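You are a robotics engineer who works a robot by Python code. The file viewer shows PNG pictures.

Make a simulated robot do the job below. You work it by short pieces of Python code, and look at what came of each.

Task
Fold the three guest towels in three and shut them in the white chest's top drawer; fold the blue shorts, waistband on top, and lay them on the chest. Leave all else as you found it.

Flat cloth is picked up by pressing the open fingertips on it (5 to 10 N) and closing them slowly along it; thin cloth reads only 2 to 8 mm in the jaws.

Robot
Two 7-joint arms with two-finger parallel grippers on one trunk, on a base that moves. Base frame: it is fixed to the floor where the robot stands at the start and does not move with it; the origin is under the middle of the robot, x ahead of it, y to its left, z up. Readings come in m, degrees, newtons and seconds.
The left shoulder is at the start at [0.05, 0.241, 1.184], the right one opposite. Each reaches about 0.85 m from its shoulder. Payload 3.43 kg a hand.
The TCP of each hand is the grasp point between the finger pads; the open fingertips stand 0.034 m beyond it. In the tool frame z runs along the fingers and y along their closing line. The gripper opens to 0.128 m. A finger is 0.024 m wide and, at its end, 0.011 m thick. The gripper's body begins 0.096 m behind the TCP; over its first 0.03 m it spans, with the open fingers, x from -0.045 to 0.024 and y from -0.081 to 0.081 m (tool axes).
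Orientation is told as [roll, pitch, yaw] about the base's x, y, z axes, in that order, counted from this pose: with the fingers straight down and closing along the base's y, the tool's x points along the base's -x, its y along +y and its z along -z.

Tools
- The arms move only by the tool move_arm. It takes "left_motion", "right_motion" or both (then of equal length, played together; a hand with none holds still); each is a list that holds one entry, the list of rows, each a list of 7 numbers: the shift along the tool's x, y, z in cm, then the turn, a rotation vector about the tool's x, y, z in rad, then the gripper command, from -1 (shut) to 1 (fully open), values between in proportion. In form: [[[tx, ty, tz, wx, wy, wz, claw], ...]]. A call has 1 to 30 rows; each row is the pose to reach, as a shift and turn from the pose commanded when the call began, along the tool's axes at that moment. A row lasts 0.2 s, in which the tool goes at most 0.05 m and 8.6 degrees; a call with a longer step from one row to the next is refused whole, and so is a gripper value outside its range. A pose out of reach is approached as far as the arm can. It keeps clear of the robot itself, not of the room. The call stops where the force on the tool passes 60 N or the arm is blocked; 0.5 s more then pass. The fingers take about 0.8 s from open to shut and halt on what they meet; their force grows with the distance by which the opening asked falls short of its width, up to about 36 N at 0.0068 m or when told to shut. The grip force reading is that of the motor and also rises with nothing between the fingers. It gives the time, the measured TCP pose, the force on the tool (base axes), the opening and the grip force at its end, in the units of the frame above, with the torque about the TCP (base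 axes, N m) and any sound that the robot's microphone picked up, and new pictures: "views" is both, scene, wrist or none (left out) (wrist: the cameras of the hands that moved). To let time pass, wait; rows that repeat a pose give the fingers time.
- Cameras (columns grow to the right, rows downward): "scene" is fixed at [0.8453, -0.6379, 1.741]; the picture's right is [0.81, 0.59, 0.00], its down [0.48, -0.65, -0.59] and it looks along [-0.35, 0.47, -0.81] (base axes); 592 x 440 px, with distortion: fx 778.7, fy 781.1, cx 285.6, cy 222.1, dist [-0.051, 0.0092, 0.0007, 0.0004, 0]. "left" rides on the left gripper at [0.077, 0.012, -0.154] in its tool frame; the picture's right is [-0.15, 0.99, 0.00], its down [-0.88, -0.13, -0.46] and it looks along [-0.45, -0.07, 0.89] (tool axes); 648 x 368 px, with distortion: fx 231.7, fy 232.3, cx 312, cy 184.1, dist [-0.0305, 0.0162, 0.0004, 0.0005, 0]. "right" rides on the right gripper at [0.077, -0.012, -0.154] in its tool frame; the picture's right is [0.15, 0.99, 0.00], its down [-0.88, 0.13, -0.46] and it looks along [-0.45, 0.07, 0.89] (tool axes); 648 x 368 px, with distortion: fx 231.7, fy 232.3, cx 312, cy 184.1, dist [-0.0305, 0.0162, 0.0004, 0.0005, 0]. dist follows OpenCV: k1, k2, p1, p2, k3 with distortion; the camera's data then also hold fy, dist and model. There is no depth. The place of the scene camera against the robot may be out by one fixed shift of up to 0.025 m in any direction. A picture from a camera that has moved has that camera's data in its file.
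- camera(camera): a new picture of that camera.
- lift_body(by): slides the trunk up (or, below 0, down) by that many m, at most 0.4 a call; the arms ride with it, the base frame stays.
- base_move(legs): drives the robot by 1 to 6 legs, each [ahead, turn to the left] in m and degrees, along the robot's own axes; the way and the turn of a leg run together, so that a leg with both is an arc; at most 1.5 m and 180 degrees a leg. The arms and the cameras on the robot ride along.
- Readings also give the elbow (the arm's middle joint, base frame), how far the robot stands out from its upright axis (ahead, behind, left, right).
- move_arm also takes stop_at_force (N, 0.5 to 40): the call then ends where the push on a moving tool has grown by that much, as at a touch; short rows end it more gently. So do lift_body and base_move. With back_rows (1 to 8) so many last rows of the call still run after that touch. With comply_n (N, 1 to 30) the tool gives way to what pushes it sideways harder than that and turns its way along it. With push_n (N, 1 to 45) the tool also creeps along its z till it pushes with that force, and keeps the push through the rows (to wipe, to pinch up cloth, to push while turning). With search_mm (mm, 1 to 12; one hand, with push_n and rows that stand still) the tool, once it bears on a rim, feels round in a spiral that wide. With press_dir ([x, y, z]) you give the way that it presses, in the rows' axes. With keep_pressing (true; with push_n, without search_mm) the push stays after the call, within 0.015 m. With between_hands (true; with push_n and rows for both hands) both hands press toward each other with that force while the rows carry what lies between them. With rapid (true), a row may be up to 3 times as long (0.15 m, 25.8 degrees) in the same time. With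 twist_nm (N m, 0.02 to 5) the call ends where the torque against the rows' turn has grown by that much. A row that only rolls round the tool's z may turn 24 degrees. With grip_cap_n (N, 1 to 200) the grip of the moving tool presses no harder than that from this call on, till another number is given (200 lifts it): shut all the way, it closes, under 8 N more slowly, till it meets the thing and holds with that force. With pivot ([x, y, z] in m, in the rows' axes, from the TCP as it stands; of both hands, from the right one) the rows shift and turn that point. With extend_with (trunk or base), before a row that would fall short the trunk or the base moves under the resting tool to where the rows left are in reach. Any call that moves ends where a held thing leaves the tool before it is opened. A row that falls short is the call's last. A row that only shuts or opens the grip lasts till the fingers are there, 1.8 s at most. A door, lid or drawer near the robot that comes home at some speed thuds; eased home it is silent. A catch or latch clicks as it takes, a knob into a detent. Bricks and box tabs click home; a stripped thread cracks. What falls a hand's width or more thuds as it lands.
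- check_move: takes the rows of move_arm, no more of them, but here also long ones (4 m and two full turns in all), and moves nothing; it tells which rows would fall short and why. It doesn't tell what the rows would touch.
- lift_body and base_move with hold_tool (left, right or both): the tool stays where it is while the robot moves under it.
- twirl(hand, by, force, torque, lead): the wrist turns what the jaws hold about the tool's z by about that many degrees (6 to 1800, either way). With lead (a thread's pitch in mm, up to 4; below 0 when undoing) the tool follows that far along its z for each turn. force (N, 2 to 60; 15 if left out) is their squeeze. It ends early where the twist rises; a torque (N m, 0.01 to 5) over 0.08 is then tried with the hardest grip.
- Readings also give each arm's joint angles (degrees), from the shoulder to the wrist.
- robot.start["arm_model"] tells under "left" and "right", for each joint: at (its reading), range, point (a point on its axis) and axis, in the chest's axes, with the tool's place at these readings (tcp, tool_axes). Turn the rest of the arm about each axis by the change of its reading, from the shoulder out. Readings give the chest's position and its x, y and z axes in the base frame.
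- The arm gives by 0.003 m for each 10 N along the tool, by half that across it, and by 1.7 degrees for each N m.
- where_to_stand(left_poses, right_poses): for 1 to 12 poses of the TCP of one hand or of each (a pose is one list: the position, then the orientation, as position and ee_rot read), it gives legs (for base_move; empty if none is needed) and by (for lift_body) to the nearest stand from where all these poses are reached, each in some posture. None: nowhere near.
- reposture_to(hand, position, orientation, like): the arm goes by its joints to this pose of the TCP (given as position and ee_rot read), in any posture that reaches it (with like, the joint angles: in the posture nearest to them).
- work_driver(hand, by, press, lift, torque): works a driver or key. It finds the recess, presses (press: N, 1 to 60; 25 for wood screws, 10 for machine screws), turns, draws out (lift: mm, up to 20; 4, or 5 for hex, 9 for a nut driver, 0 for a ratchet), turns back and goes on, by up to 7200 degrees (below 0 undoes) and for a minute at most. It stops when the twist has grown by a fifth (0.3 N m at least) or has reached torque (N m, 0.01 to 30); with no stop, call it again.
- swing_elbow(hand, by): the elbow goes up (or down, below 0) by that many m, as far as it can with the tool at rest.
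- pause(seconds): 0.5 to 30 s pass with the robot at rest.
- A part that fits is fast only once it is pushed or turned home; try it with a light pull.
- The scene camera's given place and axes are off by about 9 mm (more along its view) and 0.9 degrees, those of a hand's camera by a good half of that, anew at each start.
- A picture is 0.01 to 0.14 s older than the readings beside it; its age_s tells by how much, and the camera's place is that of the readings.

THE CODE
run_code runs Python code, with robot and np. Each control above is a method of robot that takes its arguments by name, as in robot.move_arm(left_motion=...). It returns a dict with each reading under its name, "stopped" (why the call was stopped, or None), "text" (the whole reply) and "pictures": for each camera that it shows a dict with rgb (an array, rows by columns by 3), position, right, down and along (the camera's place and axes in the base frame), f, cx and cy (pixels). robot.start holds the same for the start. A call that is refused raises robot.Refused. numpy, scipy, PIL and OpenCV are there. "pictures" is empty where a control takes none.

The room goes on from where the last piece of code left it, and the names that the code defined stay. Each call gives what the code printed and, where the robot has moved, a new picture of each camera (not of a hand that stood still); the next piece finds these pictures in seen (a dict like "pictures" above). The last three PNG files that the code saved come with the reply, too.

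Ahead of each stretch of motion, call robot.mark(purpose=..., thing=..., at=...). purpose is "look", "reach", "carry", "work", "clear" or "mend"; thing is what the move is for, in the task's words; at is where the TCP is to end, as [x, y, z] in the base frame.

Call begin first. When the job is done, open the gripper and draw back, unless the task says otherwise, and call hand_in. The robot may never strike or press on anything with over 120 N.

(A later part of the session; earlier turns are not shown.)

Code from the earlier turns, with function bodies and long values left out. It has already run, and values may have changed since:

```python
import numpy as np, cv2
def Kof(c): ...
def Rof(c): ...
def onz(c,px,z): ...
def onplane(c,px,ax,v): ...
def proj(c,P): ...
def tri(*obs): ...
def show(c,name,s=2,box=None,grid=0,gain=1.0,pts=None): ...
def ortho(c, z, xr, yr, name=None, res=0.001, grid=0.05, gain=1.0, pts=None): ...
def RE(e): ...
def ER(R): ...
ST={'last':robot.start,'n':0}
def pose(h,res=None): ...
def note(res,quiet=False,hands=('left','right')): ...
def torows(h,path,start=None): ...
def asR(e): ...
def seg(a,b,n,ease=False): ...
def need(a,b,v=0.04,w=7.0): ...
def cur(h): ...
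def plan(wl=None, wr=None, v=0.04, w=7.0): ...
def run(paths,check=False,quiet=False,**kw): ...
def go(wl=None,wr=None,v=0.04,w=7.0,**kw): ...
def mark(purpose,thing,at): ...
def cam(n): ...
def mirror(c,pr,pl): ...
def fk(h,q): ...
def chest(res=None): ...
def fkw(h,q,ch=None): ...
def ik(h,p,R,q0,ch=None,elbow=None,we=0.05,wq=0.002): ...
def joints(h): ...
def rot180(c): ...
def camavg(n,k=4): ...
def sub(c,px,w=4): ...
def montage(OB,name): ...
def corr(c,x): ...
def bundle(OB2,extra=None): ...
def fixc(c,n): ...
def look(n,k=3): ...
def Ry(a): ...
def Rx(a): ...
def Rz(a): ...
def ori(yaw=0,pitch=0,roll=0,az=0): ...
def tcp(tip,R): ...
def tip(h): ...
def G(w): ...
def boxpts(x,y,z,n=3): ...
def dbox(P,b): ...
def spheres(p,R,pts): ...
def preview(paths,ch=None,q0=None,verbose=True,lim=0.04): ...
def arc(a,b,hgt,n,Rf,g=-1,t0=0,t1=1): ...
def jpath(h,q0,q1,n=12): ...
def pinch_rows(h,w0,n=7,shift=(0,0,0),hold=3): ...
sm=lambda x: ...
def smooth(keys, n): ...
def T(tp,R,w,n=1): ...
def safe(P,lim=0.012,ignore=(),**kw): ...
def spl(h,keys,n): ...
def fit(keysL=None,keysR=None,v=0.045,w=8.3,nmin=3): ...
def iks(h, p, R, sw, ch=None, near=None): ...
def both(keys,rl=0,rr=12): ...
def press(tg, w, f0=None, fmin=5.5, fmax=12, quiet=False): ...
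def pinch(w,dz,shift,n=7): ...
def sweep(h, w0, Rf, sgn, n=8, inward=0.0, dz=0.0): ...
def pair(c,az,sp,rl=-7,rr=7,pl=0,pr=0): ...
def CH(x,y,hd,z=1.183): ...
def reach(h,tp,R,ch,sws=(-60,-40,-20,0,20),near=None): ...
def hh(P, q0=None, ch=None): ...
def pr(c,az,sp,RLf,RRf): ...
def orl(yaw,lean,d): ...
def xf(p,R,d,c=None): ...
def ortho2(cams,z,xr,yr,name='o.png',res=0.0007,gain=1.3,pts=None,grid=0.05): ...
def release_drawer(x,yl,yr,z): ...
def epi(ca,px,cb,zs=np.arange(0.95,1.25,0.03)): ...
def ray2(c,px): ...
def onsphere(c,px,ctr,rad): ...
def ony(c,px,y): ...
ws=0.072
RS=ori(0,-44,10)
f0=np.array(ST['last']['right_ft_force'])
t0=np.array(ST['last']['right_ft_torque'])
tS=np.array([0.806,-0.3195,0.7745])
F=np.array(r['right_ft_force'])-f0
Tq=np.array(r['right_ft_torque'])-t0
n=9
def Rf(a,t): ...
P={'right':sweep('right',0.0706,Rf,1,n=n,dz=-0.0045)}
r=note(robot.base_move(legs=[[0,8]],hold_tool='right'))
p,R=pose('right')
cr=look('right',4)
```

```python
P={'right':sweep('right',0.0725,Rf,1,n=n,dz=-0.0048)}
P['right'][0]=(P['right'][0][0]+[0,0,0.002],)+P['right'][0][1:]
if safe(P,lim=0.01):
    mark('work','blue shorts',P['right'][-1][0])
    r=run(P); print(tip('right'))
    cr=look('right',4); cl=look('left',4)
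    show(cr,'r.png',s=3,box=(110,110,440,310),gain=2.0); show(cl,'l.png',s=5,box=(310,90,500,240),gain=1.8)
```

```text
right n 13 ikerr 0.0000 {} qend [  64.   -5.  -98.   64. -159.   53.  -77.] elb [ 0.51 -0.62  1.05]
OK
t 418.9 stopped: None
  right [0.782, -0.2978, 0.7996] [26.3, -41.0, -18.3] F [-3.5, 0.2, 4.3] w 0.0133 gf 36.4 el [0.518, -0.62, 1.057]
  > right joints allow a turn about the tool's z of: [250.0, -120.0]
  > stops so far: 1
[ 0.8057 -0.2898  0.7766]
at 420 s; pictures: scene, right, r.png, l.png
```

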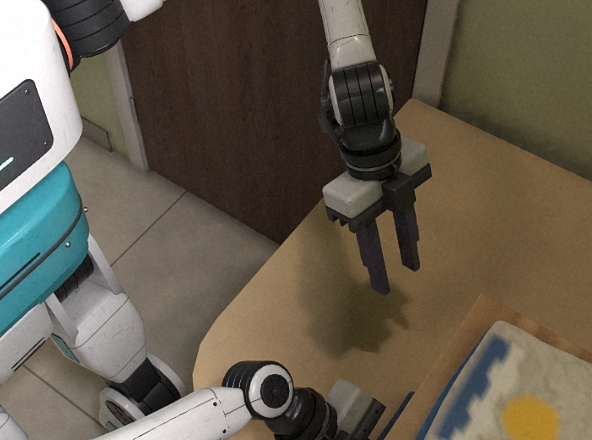

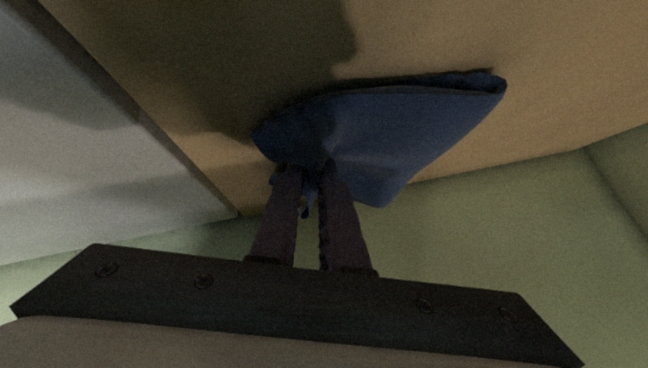

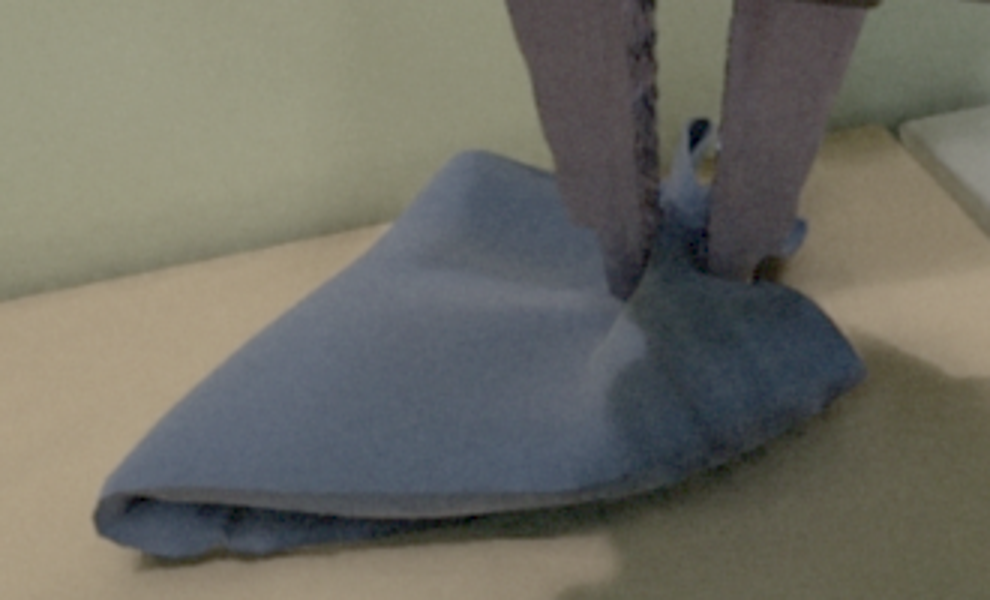

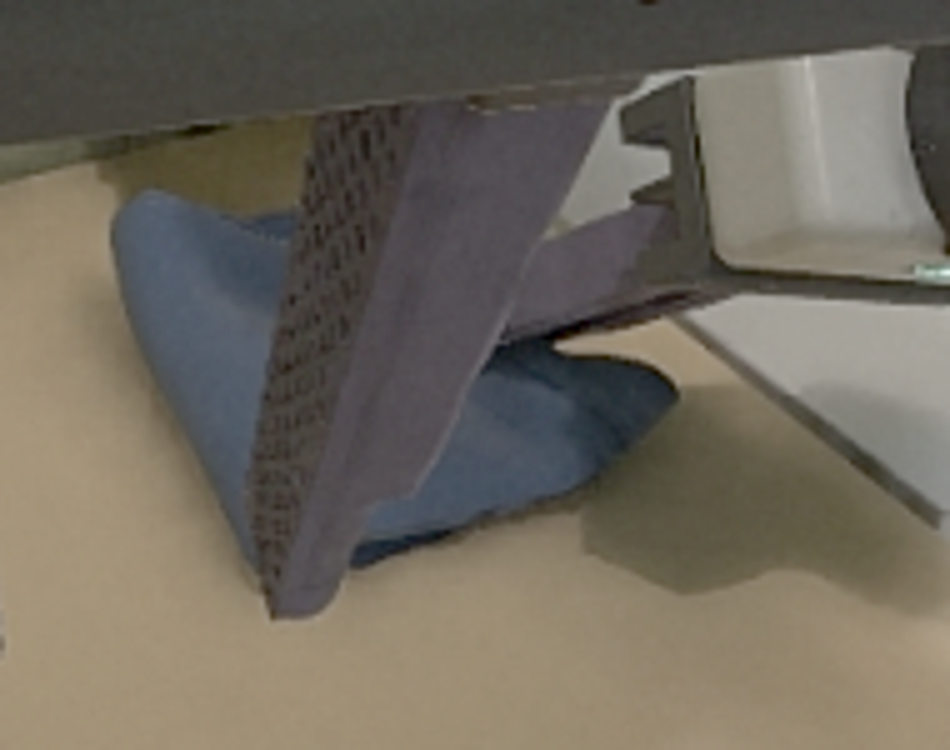

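```python
RC=ori(0,-44,20)
kr=[((0.806,-0.297,0.803),RC,0),((0.806,-0.325,0.828),RC,0),((0.806,-0.355,0.835),RC,0)]
P=fit(None,kr,v=0.02)
if safe(P,lim=0.015):
    mark('carry','blue shorts',tcp((0.806,-0.67,0.78),RC))
    r=run(P)
    cr=look('right',3); cl=look('left',3)
    show(cr,'r.png',s=3,box=(110,110,470,340),gain=2.0); show(cl,'l.png',s=5,box=(330,80,520,230),gain=1.8)
```

```text
right n 6 ikerr 0.0000 {} qend [  73.   10.  -99.   84. -153.   57.  -76.] elb [ 0.53 -0.7   1.09]
OK
t 421.4 stopped: None
  right [0.7824, -0.3621, 0.8567] [26.8, -40.5, -17.9] F [-3.0, 1.8, 0.3] w 0.0129 gf 35.9 el [0.532, -0.699, 1.092]
  > right joints allow a turn about the tool's z of: [270.0, -140.0]
  > stops so far: 1
at 422 s; pictures: scene, right, r.png, l.png
```

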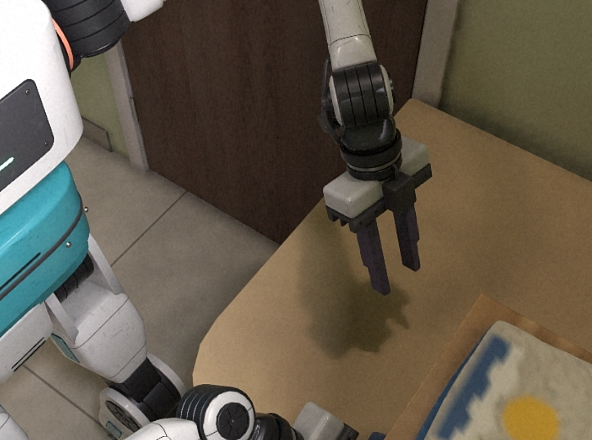

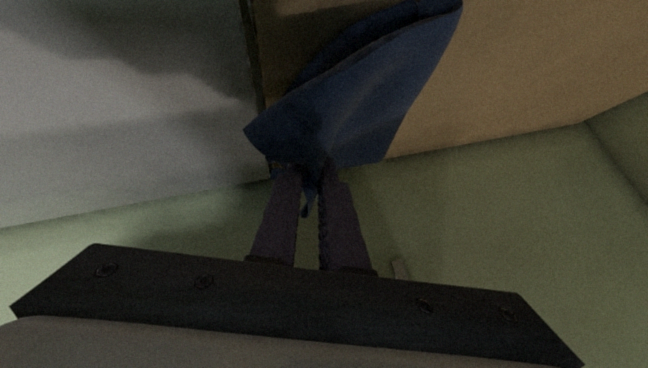

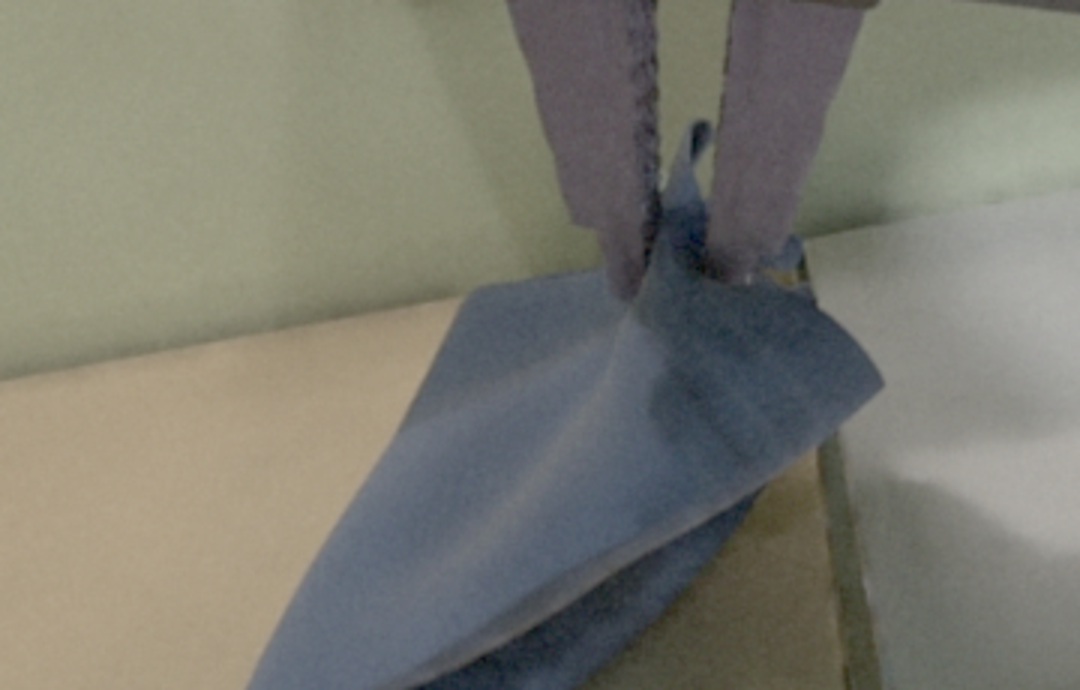

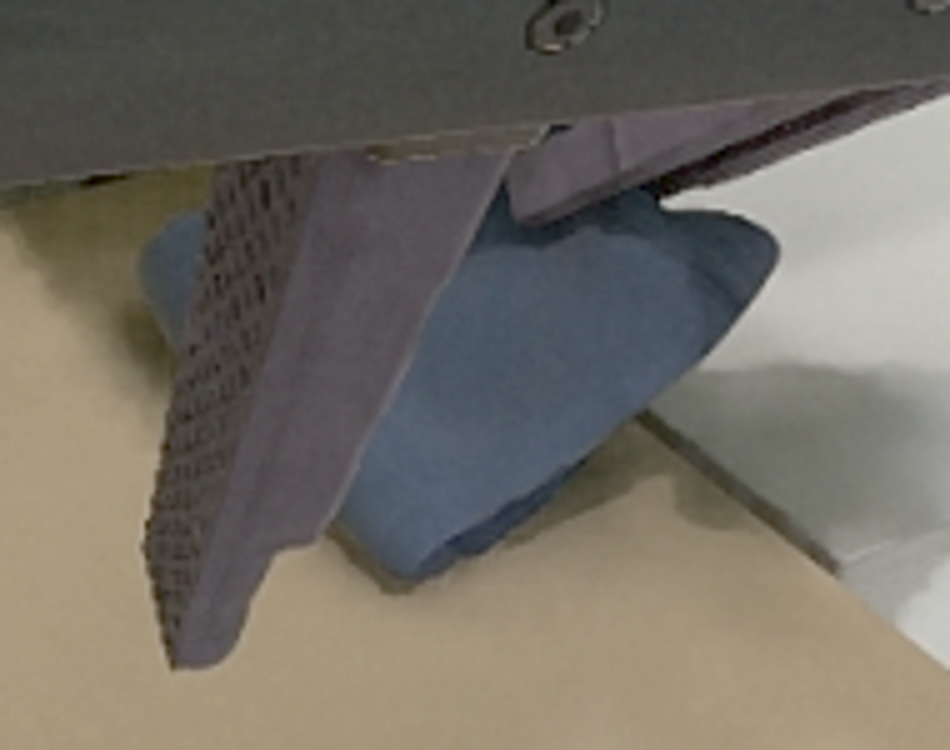

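```python
kr=[((0.808,-0.47,0.836),RC,0),((0.810,-0.59,0.825),ori(0,-43,20),0),((0.812,-0.645,0.802),ori(0,-42,20),0),((0.812,-0.668,0.783),ori(0,-42,20),0)]
P=fit(None,kr,v=0.028)
if safe(P,lim=0.015):
    mark('carry','blue shorts',P['right'][-1][0])
    r=run(P)
    cr=look('right',3); cl=look('left',3)
    show(cr,'r.png',s=3,box=(110,110,470,340),gain=2.0); show(cl,'l.png',s=2,gain=1.5)
```

```text
right n 15 ikerr 0.0000 {} qend [  76.   52. -109.   92. -146.   23.  -93.] elb [ 0.43 -0.9   1.12]
OK
t 425.0 stopped: None
  right [0.7891, -0.6766, 0.8054] [26.6, -38.9, -17.7] F [-3.3, 3.0, 2.3] w 0.0129 gf 35.5 el [0.428, -0.898, 1.122]
  > right joints allow a turn about the tool's z of: [360.0, -110.0]
  > stops so far: 1
at 426 s; pictures: scene, right, r.png, l.png
```

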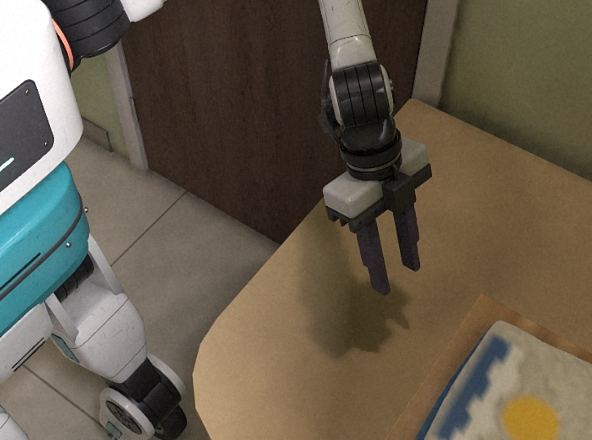

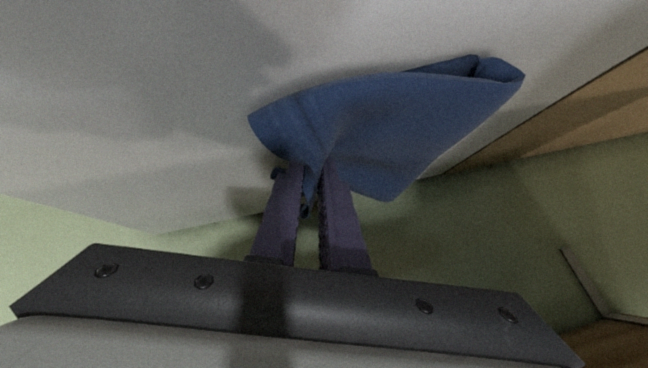

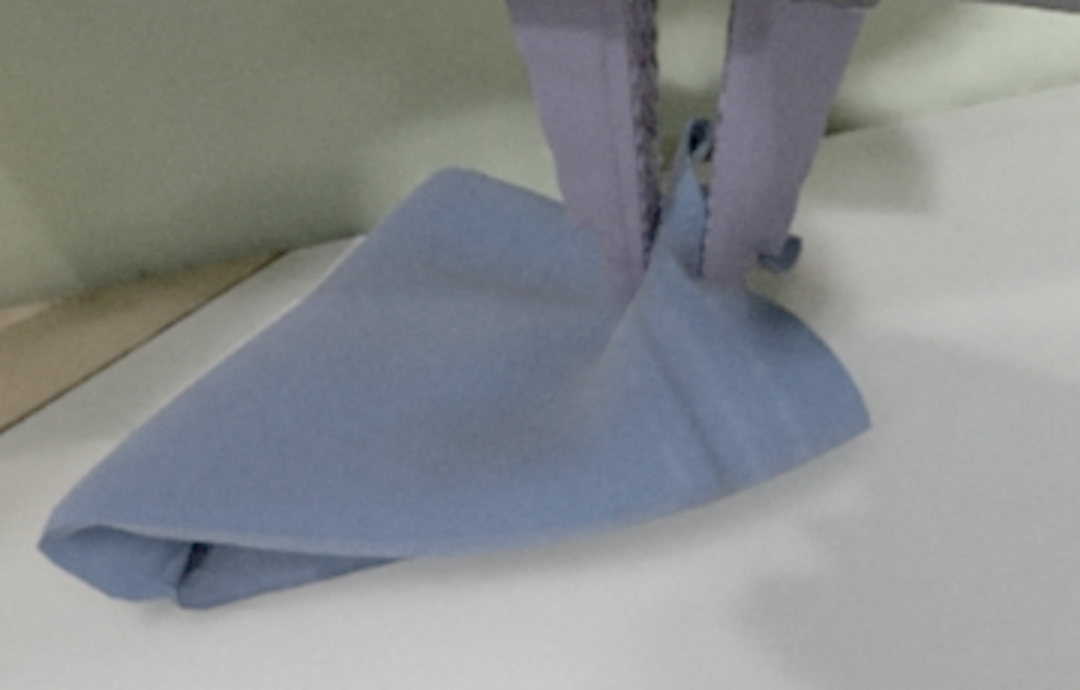

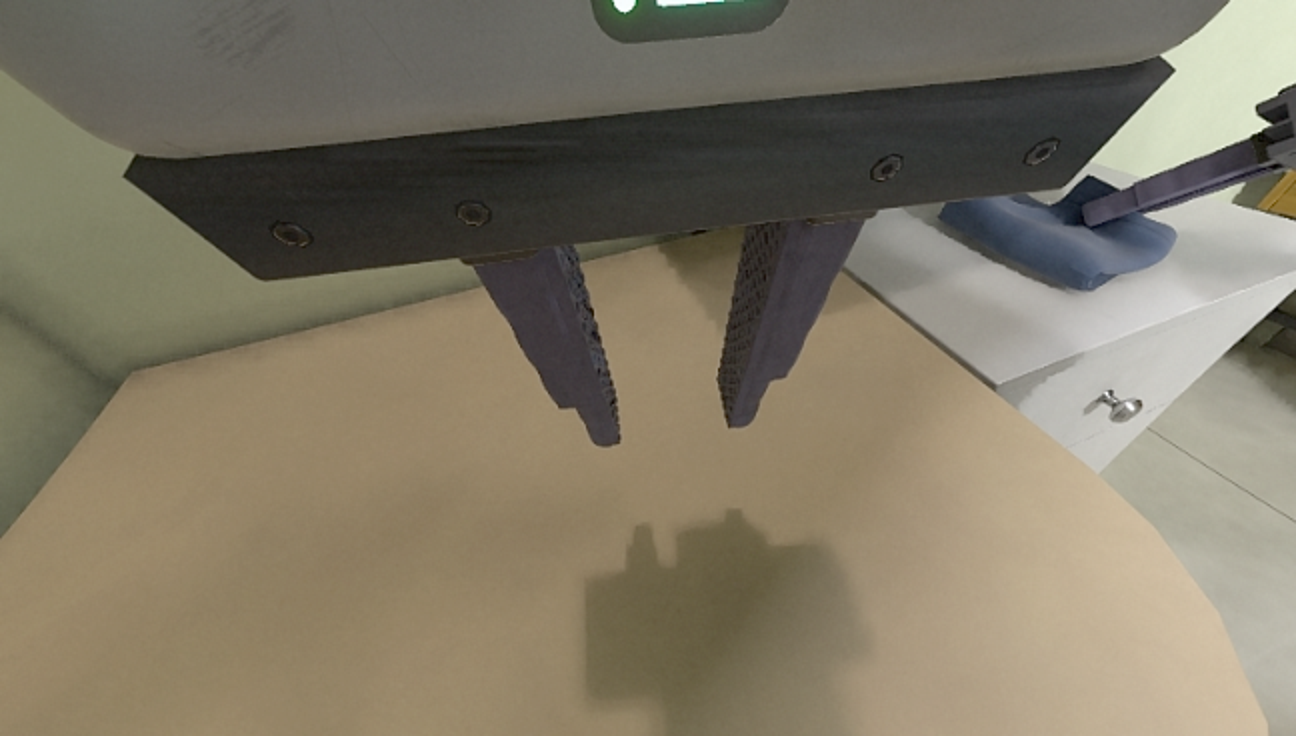

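```python
wr=[T((0.812,-0.693,0.784),ori(0,-42,9),0.06,6),T((0.812,-0.745,0.785),ori(0,-42,6),0.06,4),T((0.775,-0.735,0.86),ori(0,-33,0),0.07,3)]
P=plan(None,wr,v=0.03)
if safe(P,lim=0.015):
    mark('clear','blue shorts',P['right'][-1][0])
    r=run(P)
    cr=look('right',4); cl=look('left',4); S1=cr
    show(cr,'r.png',s=4,box=(100,130,370,320),gain=1.5); show(cl,'l.png',s=6,box=(440,60,630,180),gain=1.5)
    ortho2([cr],0.775,(0.66,1.0),(-0.80,-0.45),res=0.0005,gain=1.5)
```

```text
right n 13 ikerr 0.0000 {'shelf': (0.039, 'body', 12)} qend [  97.   58. -117.  104. -122.   48. -119.] elb [ 0.41 -0.92  1.19]
OK
t 431.7 stopped: None
  right [0.7565, -0.7349, 0.8884] [-0.2, -32.8, 0.4] F [-2.8, 0.8, 0.4] w 0.0698 gf 0.0 el [0.415, -0.914, 1.199]
  > right joints allow a turn about the tool's z of: [310.0, -60.0]
  > stops so far: 1
at 432 s; pictures: scene, right, r.png, l.png, o.png
```

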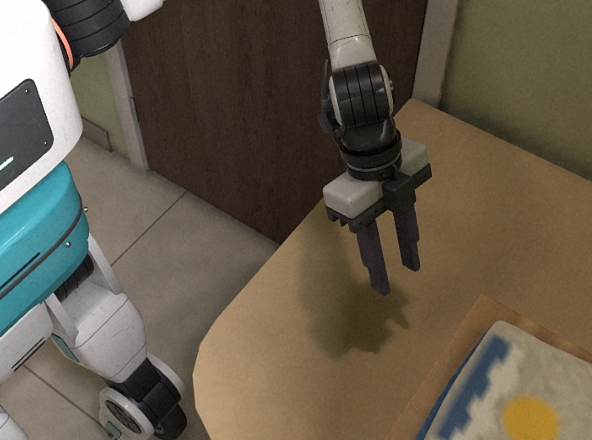

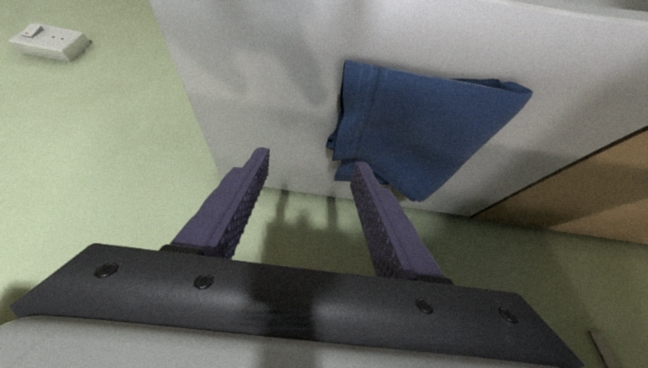

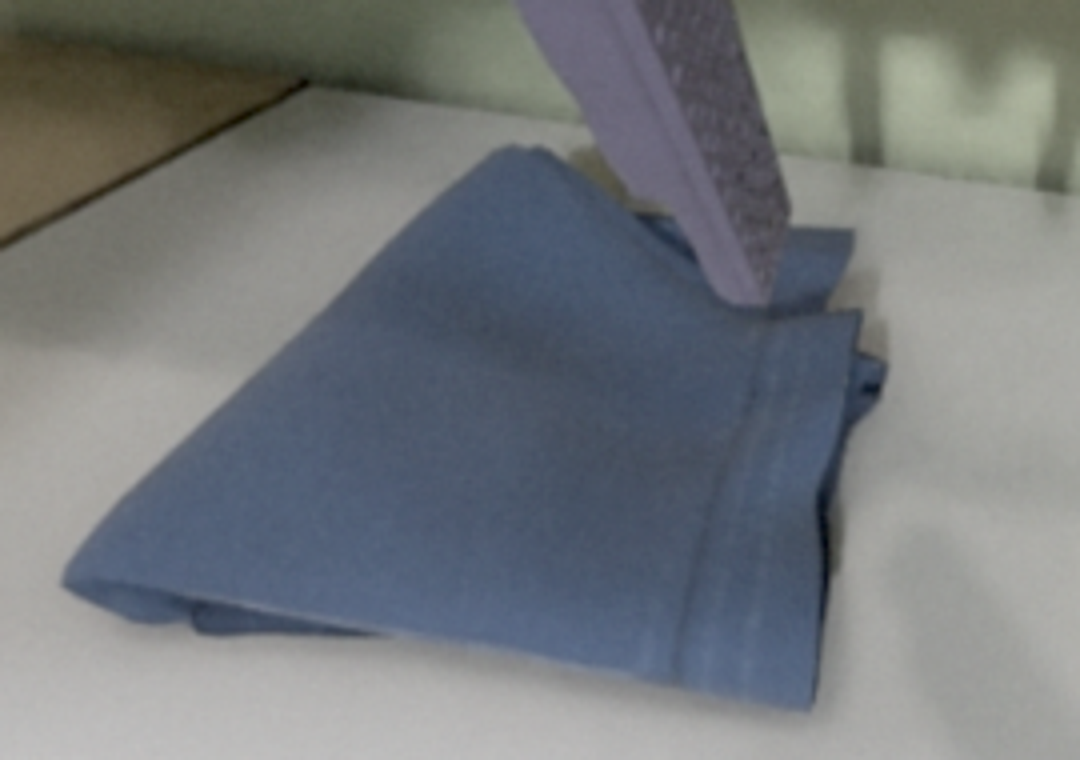

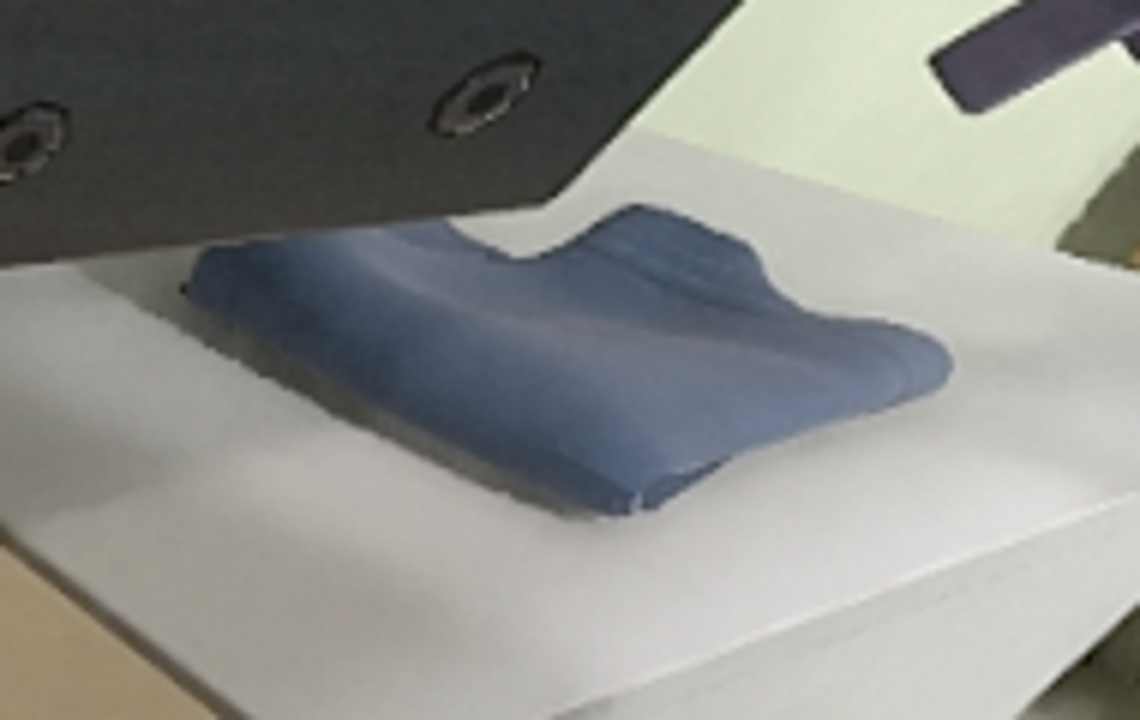

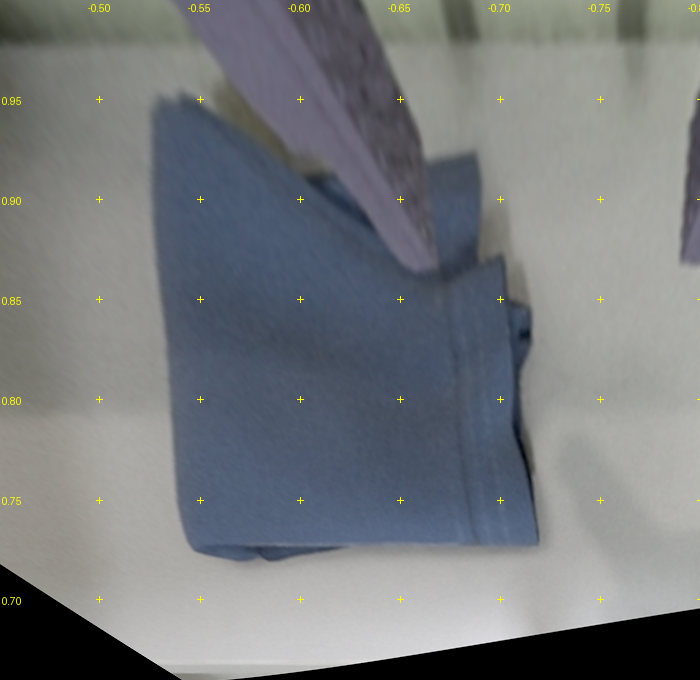

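```python
print('waist far',tri((cr,(315,208)),(cl,(546,94))))
print('waist near',tri((cr,(303,307)),(cl,(598,122))))
print('crease near',tri((cr,(116,275)),(cl,(546,139))))
for px in [(228,167),(236,167)]:
    print([onz(cr,px,z).round(3).tolist() for z in (0.79,0.80,0.81,0.82)])
print([ (z,proj(cl,onz(cr,(232,167),z)[None])[0].round()) for z in (0.79,0.80,0.81,0.82)])
```

```text
waist far (array([ 0.8444, -0.7058,  0.7947]), [0.0001, 0.0001])
waist near (array([ 0.7324, -0.719 ,  0.7712]), [0.0018, 0.0018])
crease near (array([ 0.725 , -0.5519,  0.7814]), [0.0027, 0.0027])
[[0.921, -0.549, 0.79], [0.904, -0.56, 0.8], [0.887, -0.571, 0.81], [0.87, -0.581, 0.82]]
[[0.925, -0.56, 0.79], [0.908, -0.571, 0.8], [0.89, -0.581, 0.81], [0.873, -0.591, 0.82]]
[(0.79, array([469.,  97.])), (0.8, array([479.,  94.])), (0.81, array([490.,  92.])), (0.82, array([502.,  89.]))]
at 432 s; pictures: none, as the robot has not moved
```

```python
RP=ori(0,-45,0); tp=np.array([0.876,-0.584,0.783])
P=fit(None,[((0.82,-0.65,0.848),ori(0,-42,0),0.035),((0.866,-0.592,0.828),RP,0.018),(tp+[0,0,0.012],RP,0.018)],v=0.03)
ext=seg(P['right'][-1],T(tp,RP,0.018)[:3],2)
if safe({'right':P['right']+ext},lim=0.015):
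    mark('work','blue shorts',tcp(tp,RP))
    f0=ST['last']['right_ft_force'][2]
    r=run({'right':P['right']+ext+[ext[-1]]}); print(r['right_ft_force'][2]-f0,tip('right'))
    cr=look('right',2); show(cr,'a.png',s=3,box=(150,110,500,340),gain=1.5)
```

```text
right n 12 ikerr 0.0000 {'shelf': (0.03, 'wr', 7), 'bins': (0.044, 'wr', 7)} qend [  79.   26. -112.   78. -149.   45.  -92.] elb [ 0.51 -0.78  1.12]
OK
t 434.6 stopped: None
  right [0.853, -0.5838, 0.8077] [-0.1, -45.2, 0.0] F [-2.8, 2.6, 1.8] w 0.0183 gf 0.1 el [0.516, -0.784, 1.12]
  > right joints allow a turn about the tool's z of: [300.0, -110.0]
  > stops so far: 1
1.4 [ 0.8771 -0.5839  0.7837]
at 435 s; pictures: scene, right, a.png
```

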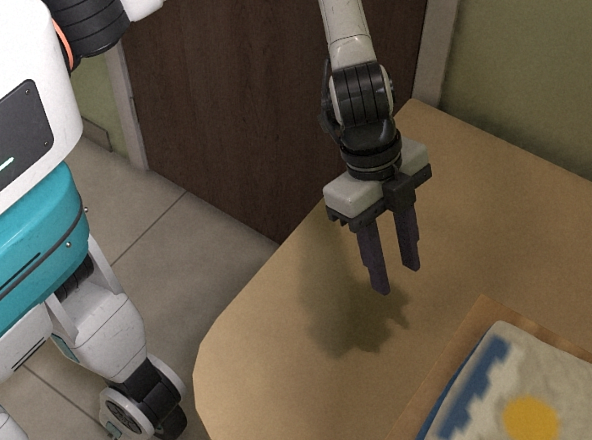

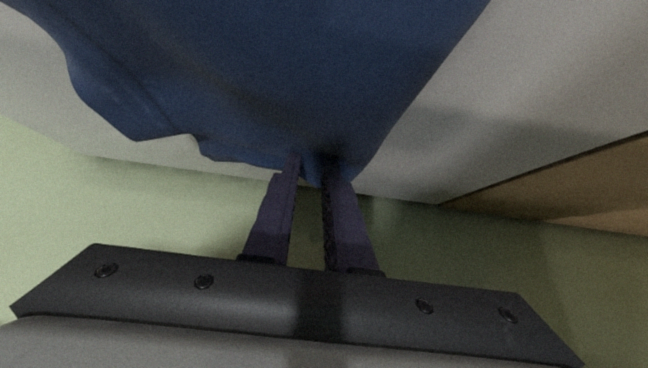

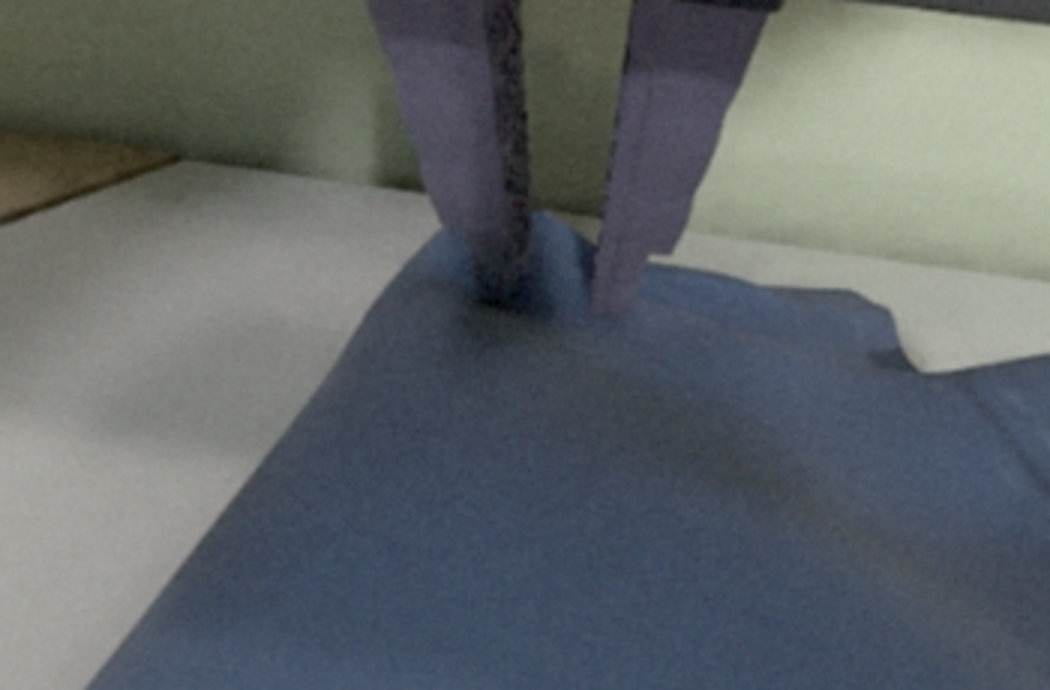

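```python
import inspect
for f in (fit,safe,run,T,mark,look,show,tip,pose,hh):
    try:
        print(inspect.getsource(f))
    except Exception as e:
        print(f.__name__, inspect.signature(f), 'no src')
print(tip('right'), tip('left'))
```

```text
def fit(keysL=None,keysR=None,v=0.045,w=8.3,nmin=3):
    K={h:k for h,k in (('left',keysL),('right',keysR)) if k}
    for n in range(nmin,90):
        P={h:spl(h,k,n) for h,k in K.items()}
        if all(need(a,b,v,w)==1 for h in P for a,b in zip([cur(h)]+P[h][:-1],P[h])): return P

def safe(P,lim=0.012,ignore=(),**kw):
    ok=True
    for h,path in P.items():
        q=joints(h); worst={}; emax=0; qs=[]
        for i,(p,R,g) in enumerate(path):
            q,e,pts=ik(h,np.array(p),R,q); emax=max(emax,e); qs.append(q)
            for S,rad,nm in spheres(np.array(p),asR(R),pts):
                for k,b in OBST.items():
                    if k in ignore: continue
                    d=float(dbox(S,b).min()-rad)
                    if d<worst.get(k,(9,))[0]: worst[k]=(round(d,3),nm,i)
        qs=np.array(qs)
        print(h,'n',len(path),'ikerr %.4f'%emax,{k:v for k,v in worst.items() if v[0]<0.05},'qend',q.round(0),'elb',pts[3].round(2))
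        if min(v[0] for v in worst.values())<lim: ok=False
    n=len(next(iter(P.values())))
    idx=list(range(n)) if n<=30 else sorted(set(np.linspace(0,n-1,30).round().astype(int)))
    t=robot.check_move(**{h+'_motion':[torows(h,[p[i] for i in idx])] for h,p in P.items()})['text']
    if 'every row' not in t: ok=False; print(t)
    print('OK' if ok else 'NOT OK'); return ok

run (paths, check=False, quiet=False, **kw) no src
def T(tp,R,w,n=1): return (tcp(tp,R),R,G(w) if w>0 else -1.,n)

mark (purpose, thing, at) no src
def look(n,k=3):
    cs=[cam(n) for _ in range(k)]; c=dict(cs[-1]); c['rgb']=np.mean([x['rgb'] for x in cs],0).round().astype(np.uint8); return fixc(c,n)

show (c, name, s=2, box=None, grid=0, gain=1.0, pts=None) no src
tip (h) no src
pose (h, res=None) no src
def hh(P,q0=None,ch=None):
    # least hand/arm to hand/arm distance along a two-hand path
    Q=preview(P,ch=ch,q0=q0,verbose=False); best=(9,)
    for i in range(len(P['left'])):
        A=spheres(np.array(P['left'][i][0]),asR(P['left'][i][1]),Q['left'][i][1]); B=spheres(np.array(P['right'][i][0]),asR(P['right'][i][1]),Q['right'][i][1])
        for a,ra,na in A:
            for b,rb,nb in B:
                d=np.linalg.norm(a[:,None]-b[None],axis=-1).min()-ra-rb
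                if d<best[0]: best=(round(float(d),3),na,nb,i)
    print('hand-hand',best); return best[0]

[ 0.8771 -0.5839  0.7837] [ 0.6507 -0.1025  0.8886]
at 435 s; pictures: none, as the robot has not moved
```

```python
tr=tip('right'); tl=tip('left')
pl,Rl=cur('left')[0],cur('left')[1]
Rr=cur('right')[1]
kR=[(tr+[-0.002,0,0.035],Rr,0.018),(np.array([0.80,-0.60,0.86]),ori(0,-42),0.05),(np.array([0.67,-0.63,0.89]),ori(0,-30),0.11)]
kL=[(tl,Rl,0.06),(tl,Rl,0.085),(tl,Rl,0.11)]
P=fit(kL,kR,v=0.035)
for p,R,g in P['right']: print(np.round(p,3),round(float(g),2))
print(P['left'][0][0],P['left'][-1][0])
ok=safe(P,lim=0.015)
```

```text
[ 0.852 -0.584  0.829] -0.72
[ 0.85  -0.584  0.848] -0.68
[ 0.833 -0.587  0.863] -0.53
[ 0.804 -0.594  0.876] -0.37
[ 0.775 -0.6    0.886] -0.21
[ 0.751 -0.606  0.895] -0.02
[ 0.727 -0.612  0.904] 0.15
[ 0.705 -0.617  0.91 ] 0.32
[ 0.684 -0.622  0.915] 0.48
[ 0.667 -0.626  0.918] 0.61
[ 0.653 -0.63   0.919] 0.72
[ 0.6395 -0.0998  0.9206] [ 0.6395 -0.0998  0.9206]
left n 11 ikerr 0.0000 {} qend [ 111.   76. -122.  122. -104.   62. -143.] elb [0.34 0.12 1.21]
right n 11 ikerr 0.0000 {'shelf': (0.024, 'wr', 1), 'bins': (0.04, 'wr', 1)} qend [  99.   53. -113.  128. -126.   68.  -96.] elb [ 0.43 -0.9   1.21]
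OK
at 435 s; pictures: scene
```

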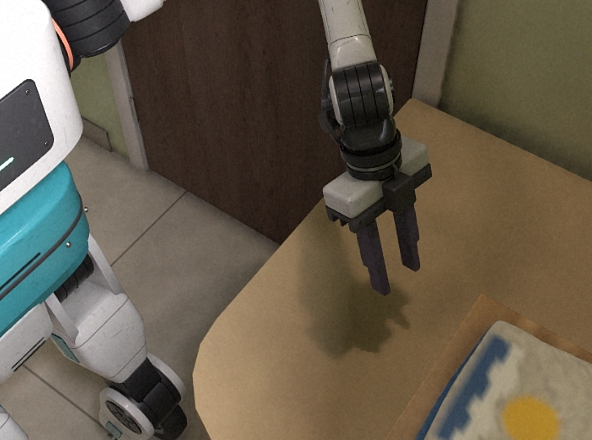

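```python
mark('clear','blue shorts',P['right'][-1][0])
r=run(P)
print(tip('right'),tip('left'))
c=look('right'); show(c,'fin_r.png',s=2,gain=1.3)
cl=look('left'); show(cl,'fin_l.png',s=2,gain=1.3)
```

```text
t 437.2 stopped: None
  left [0.6396, -0.0998, 0.9201] [-0.1, -19.8, -13.6] F [0.3, -1.2, -0.6] w 0.11 gf 0.0 el [0.344, 0.116, 1.208]
  right [0.6528, -0.6307, 0.9194] [0.0, -30.0, -0.1] F [-2.0, 2.1, 2.9] w 0.1104 gf 0.1 el [0.433, -0.9, 1.212]
  > left joints allow a turn about the tool's z of: [30.0, -310.0]
  > right joints allow a turn about the tool's z of: [320.0, -90.0]
  > stops so far: 1
[ 0.6698 -0.6307  0.89  ] [ 0.6508 -0.1026  0.8881]
at 437 s; pictures: scene, right, left, fin_r.png, fin_l.png
```

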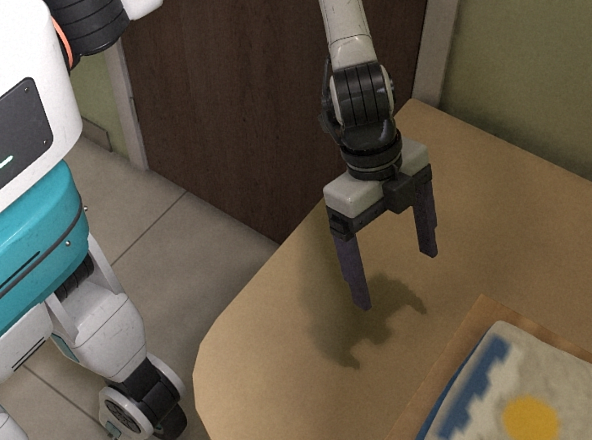

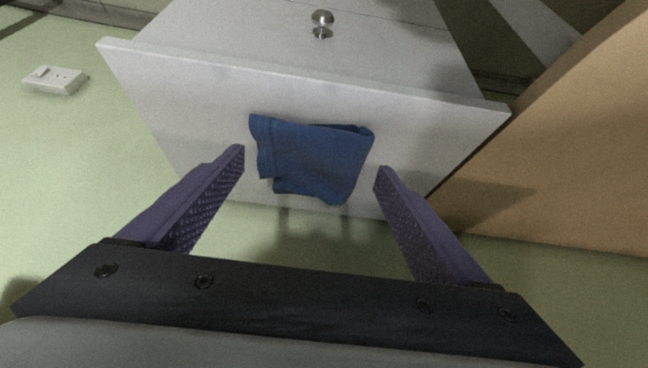

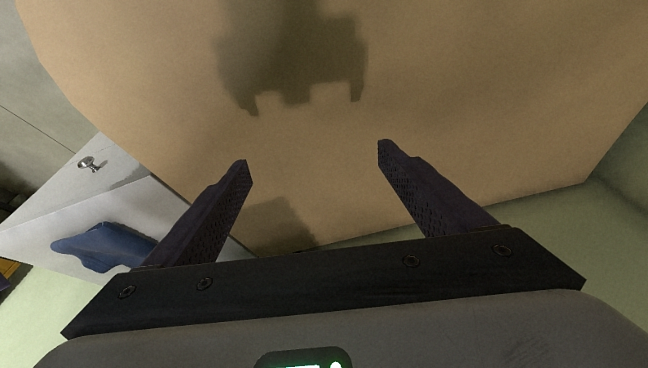

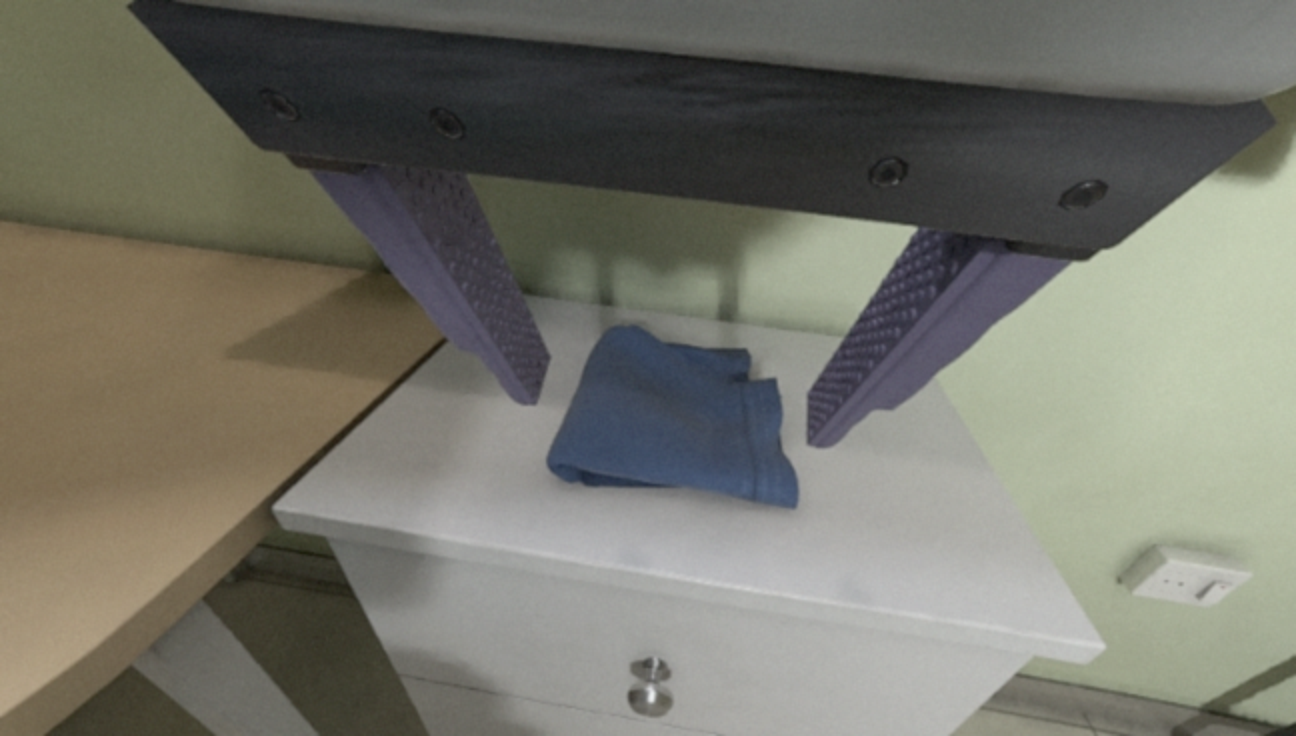

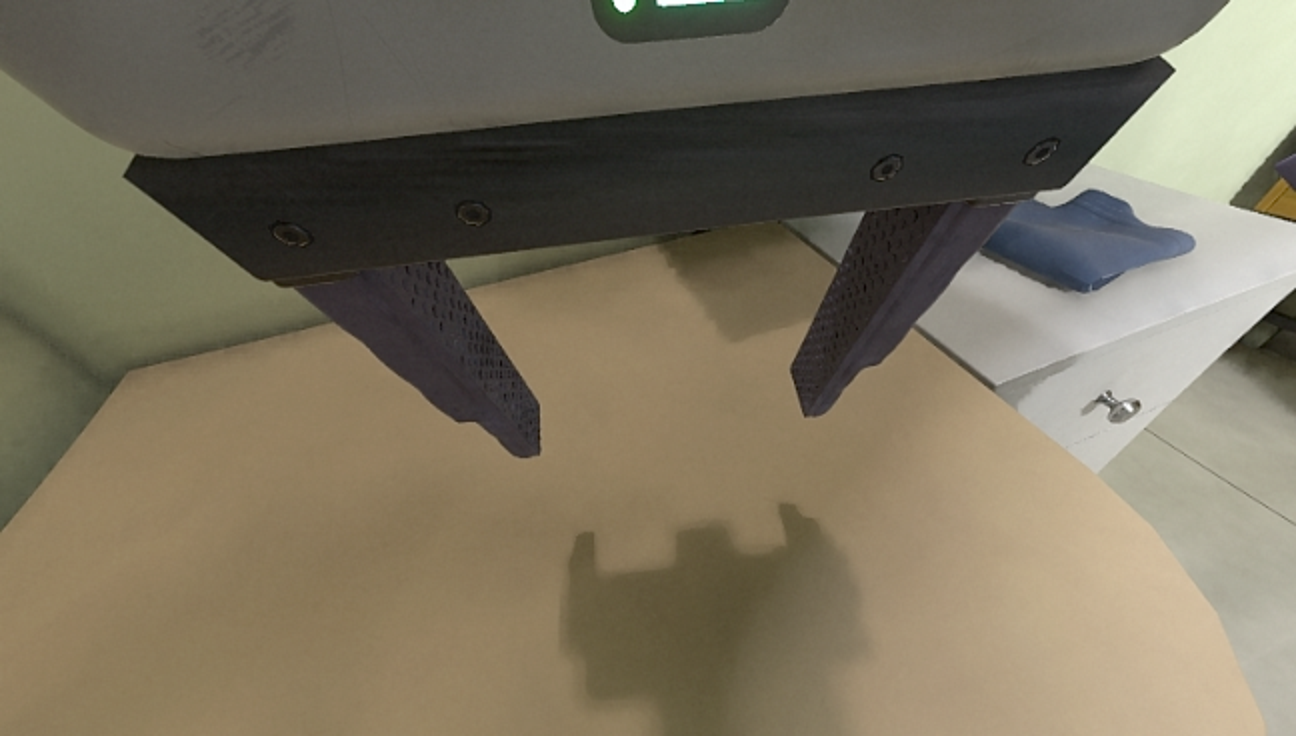

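```python
r=robot.pause(seconds=2.0)
print(r['text'][:600])
c=look('right',5); cl=look('left',5)
from PIL import Image
a=np.rot90(c['rgb'],2) if False else c['rgb']
show(c,'fin_r2.png',s=4,box=(230,140,440,368),gain=1.4)
show(cl,'fin_l2.png',s=5,box=(440,60,648,260),gain=1.2)
```

```text
time: 439.2
left_position: [0.6394, -0.0999, 0.9204]
left_ee_rot: [-0.1, -19.8, -13.6]
left_ft_force: [0.3, -1.1, -0.5]
left_mean force: [0.25, -1.19, -0.47]
left_ft_torque: [0.25, -0.11, -0.03]
left_grip_width: 0.11
left_grasp_force: 0.1
left_joint angles: [110.9, 75.6, -121.9, 121.7, -103.6, 61.0, -143.4]
left_elbow: [0.344, 0.116, 1.208]
right_position: [0.6533, -0.6306, 0.9197]
right_ee_rot: [0.0, -30.1, -0.1]
right_ft_force: [-1.9, 2.0, 2.8]
right_mean force: [-1.97, 2.05, 2.88]
right_ft_torque: [-0.07, 0.08, -0.13]
right_grip_width: 0.1104
right_grasp_force: 0.0
right_joint angles: [100.
at 439 s; pictures: scene, fin_r2.png, fin_l2.png
```

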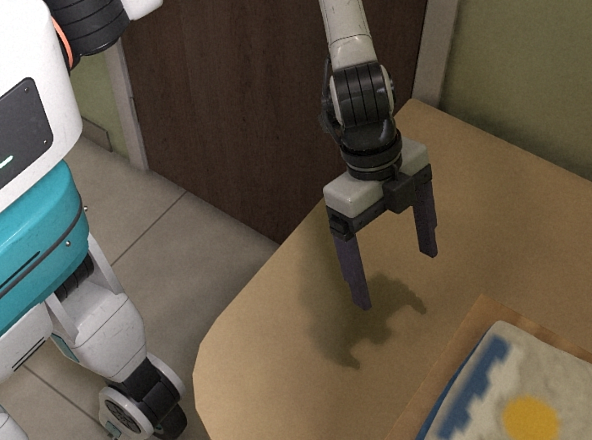

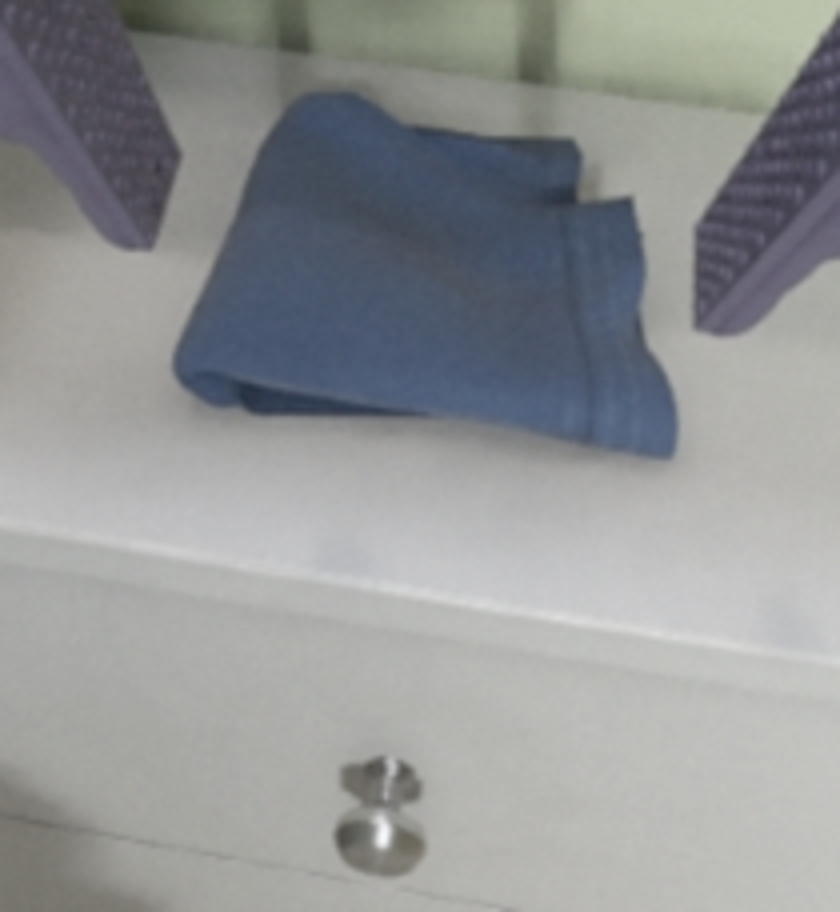

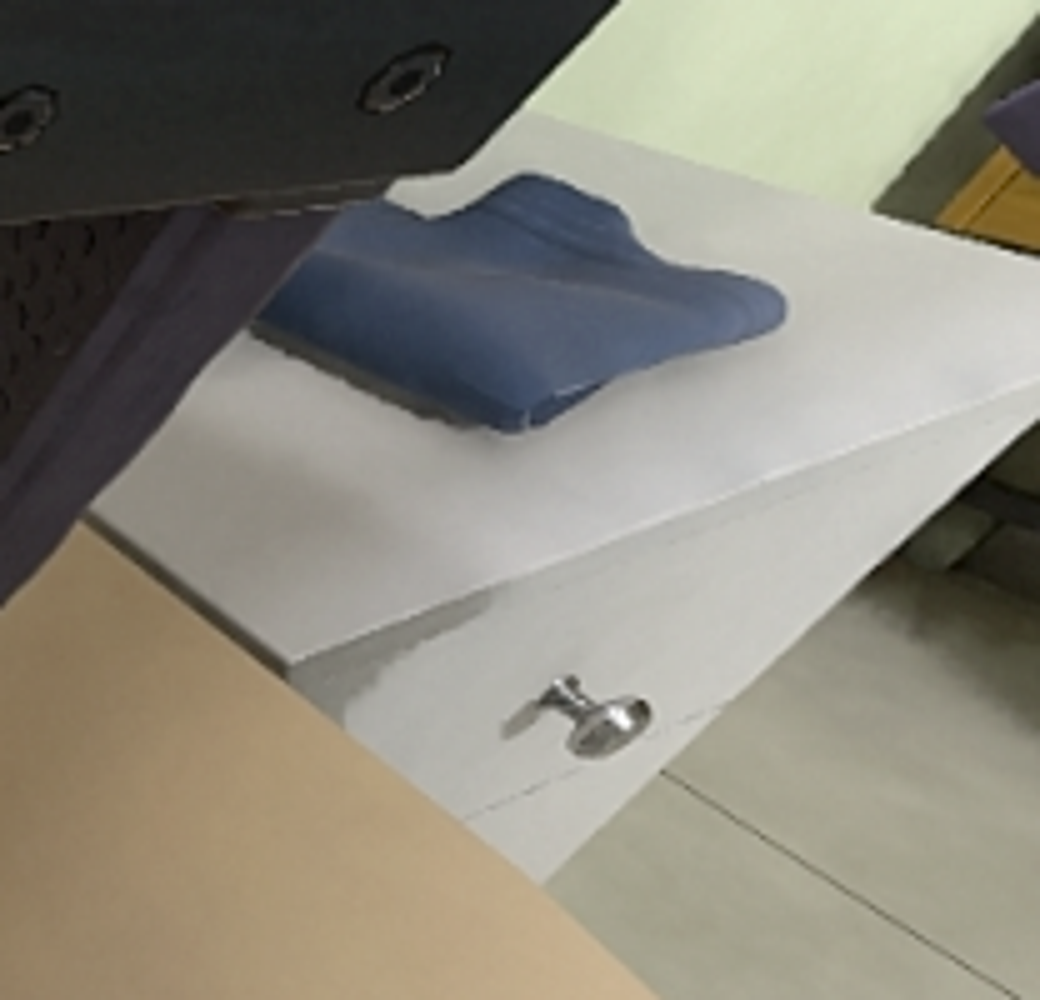

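Request:
hand_in()

```text
Handed in.
```

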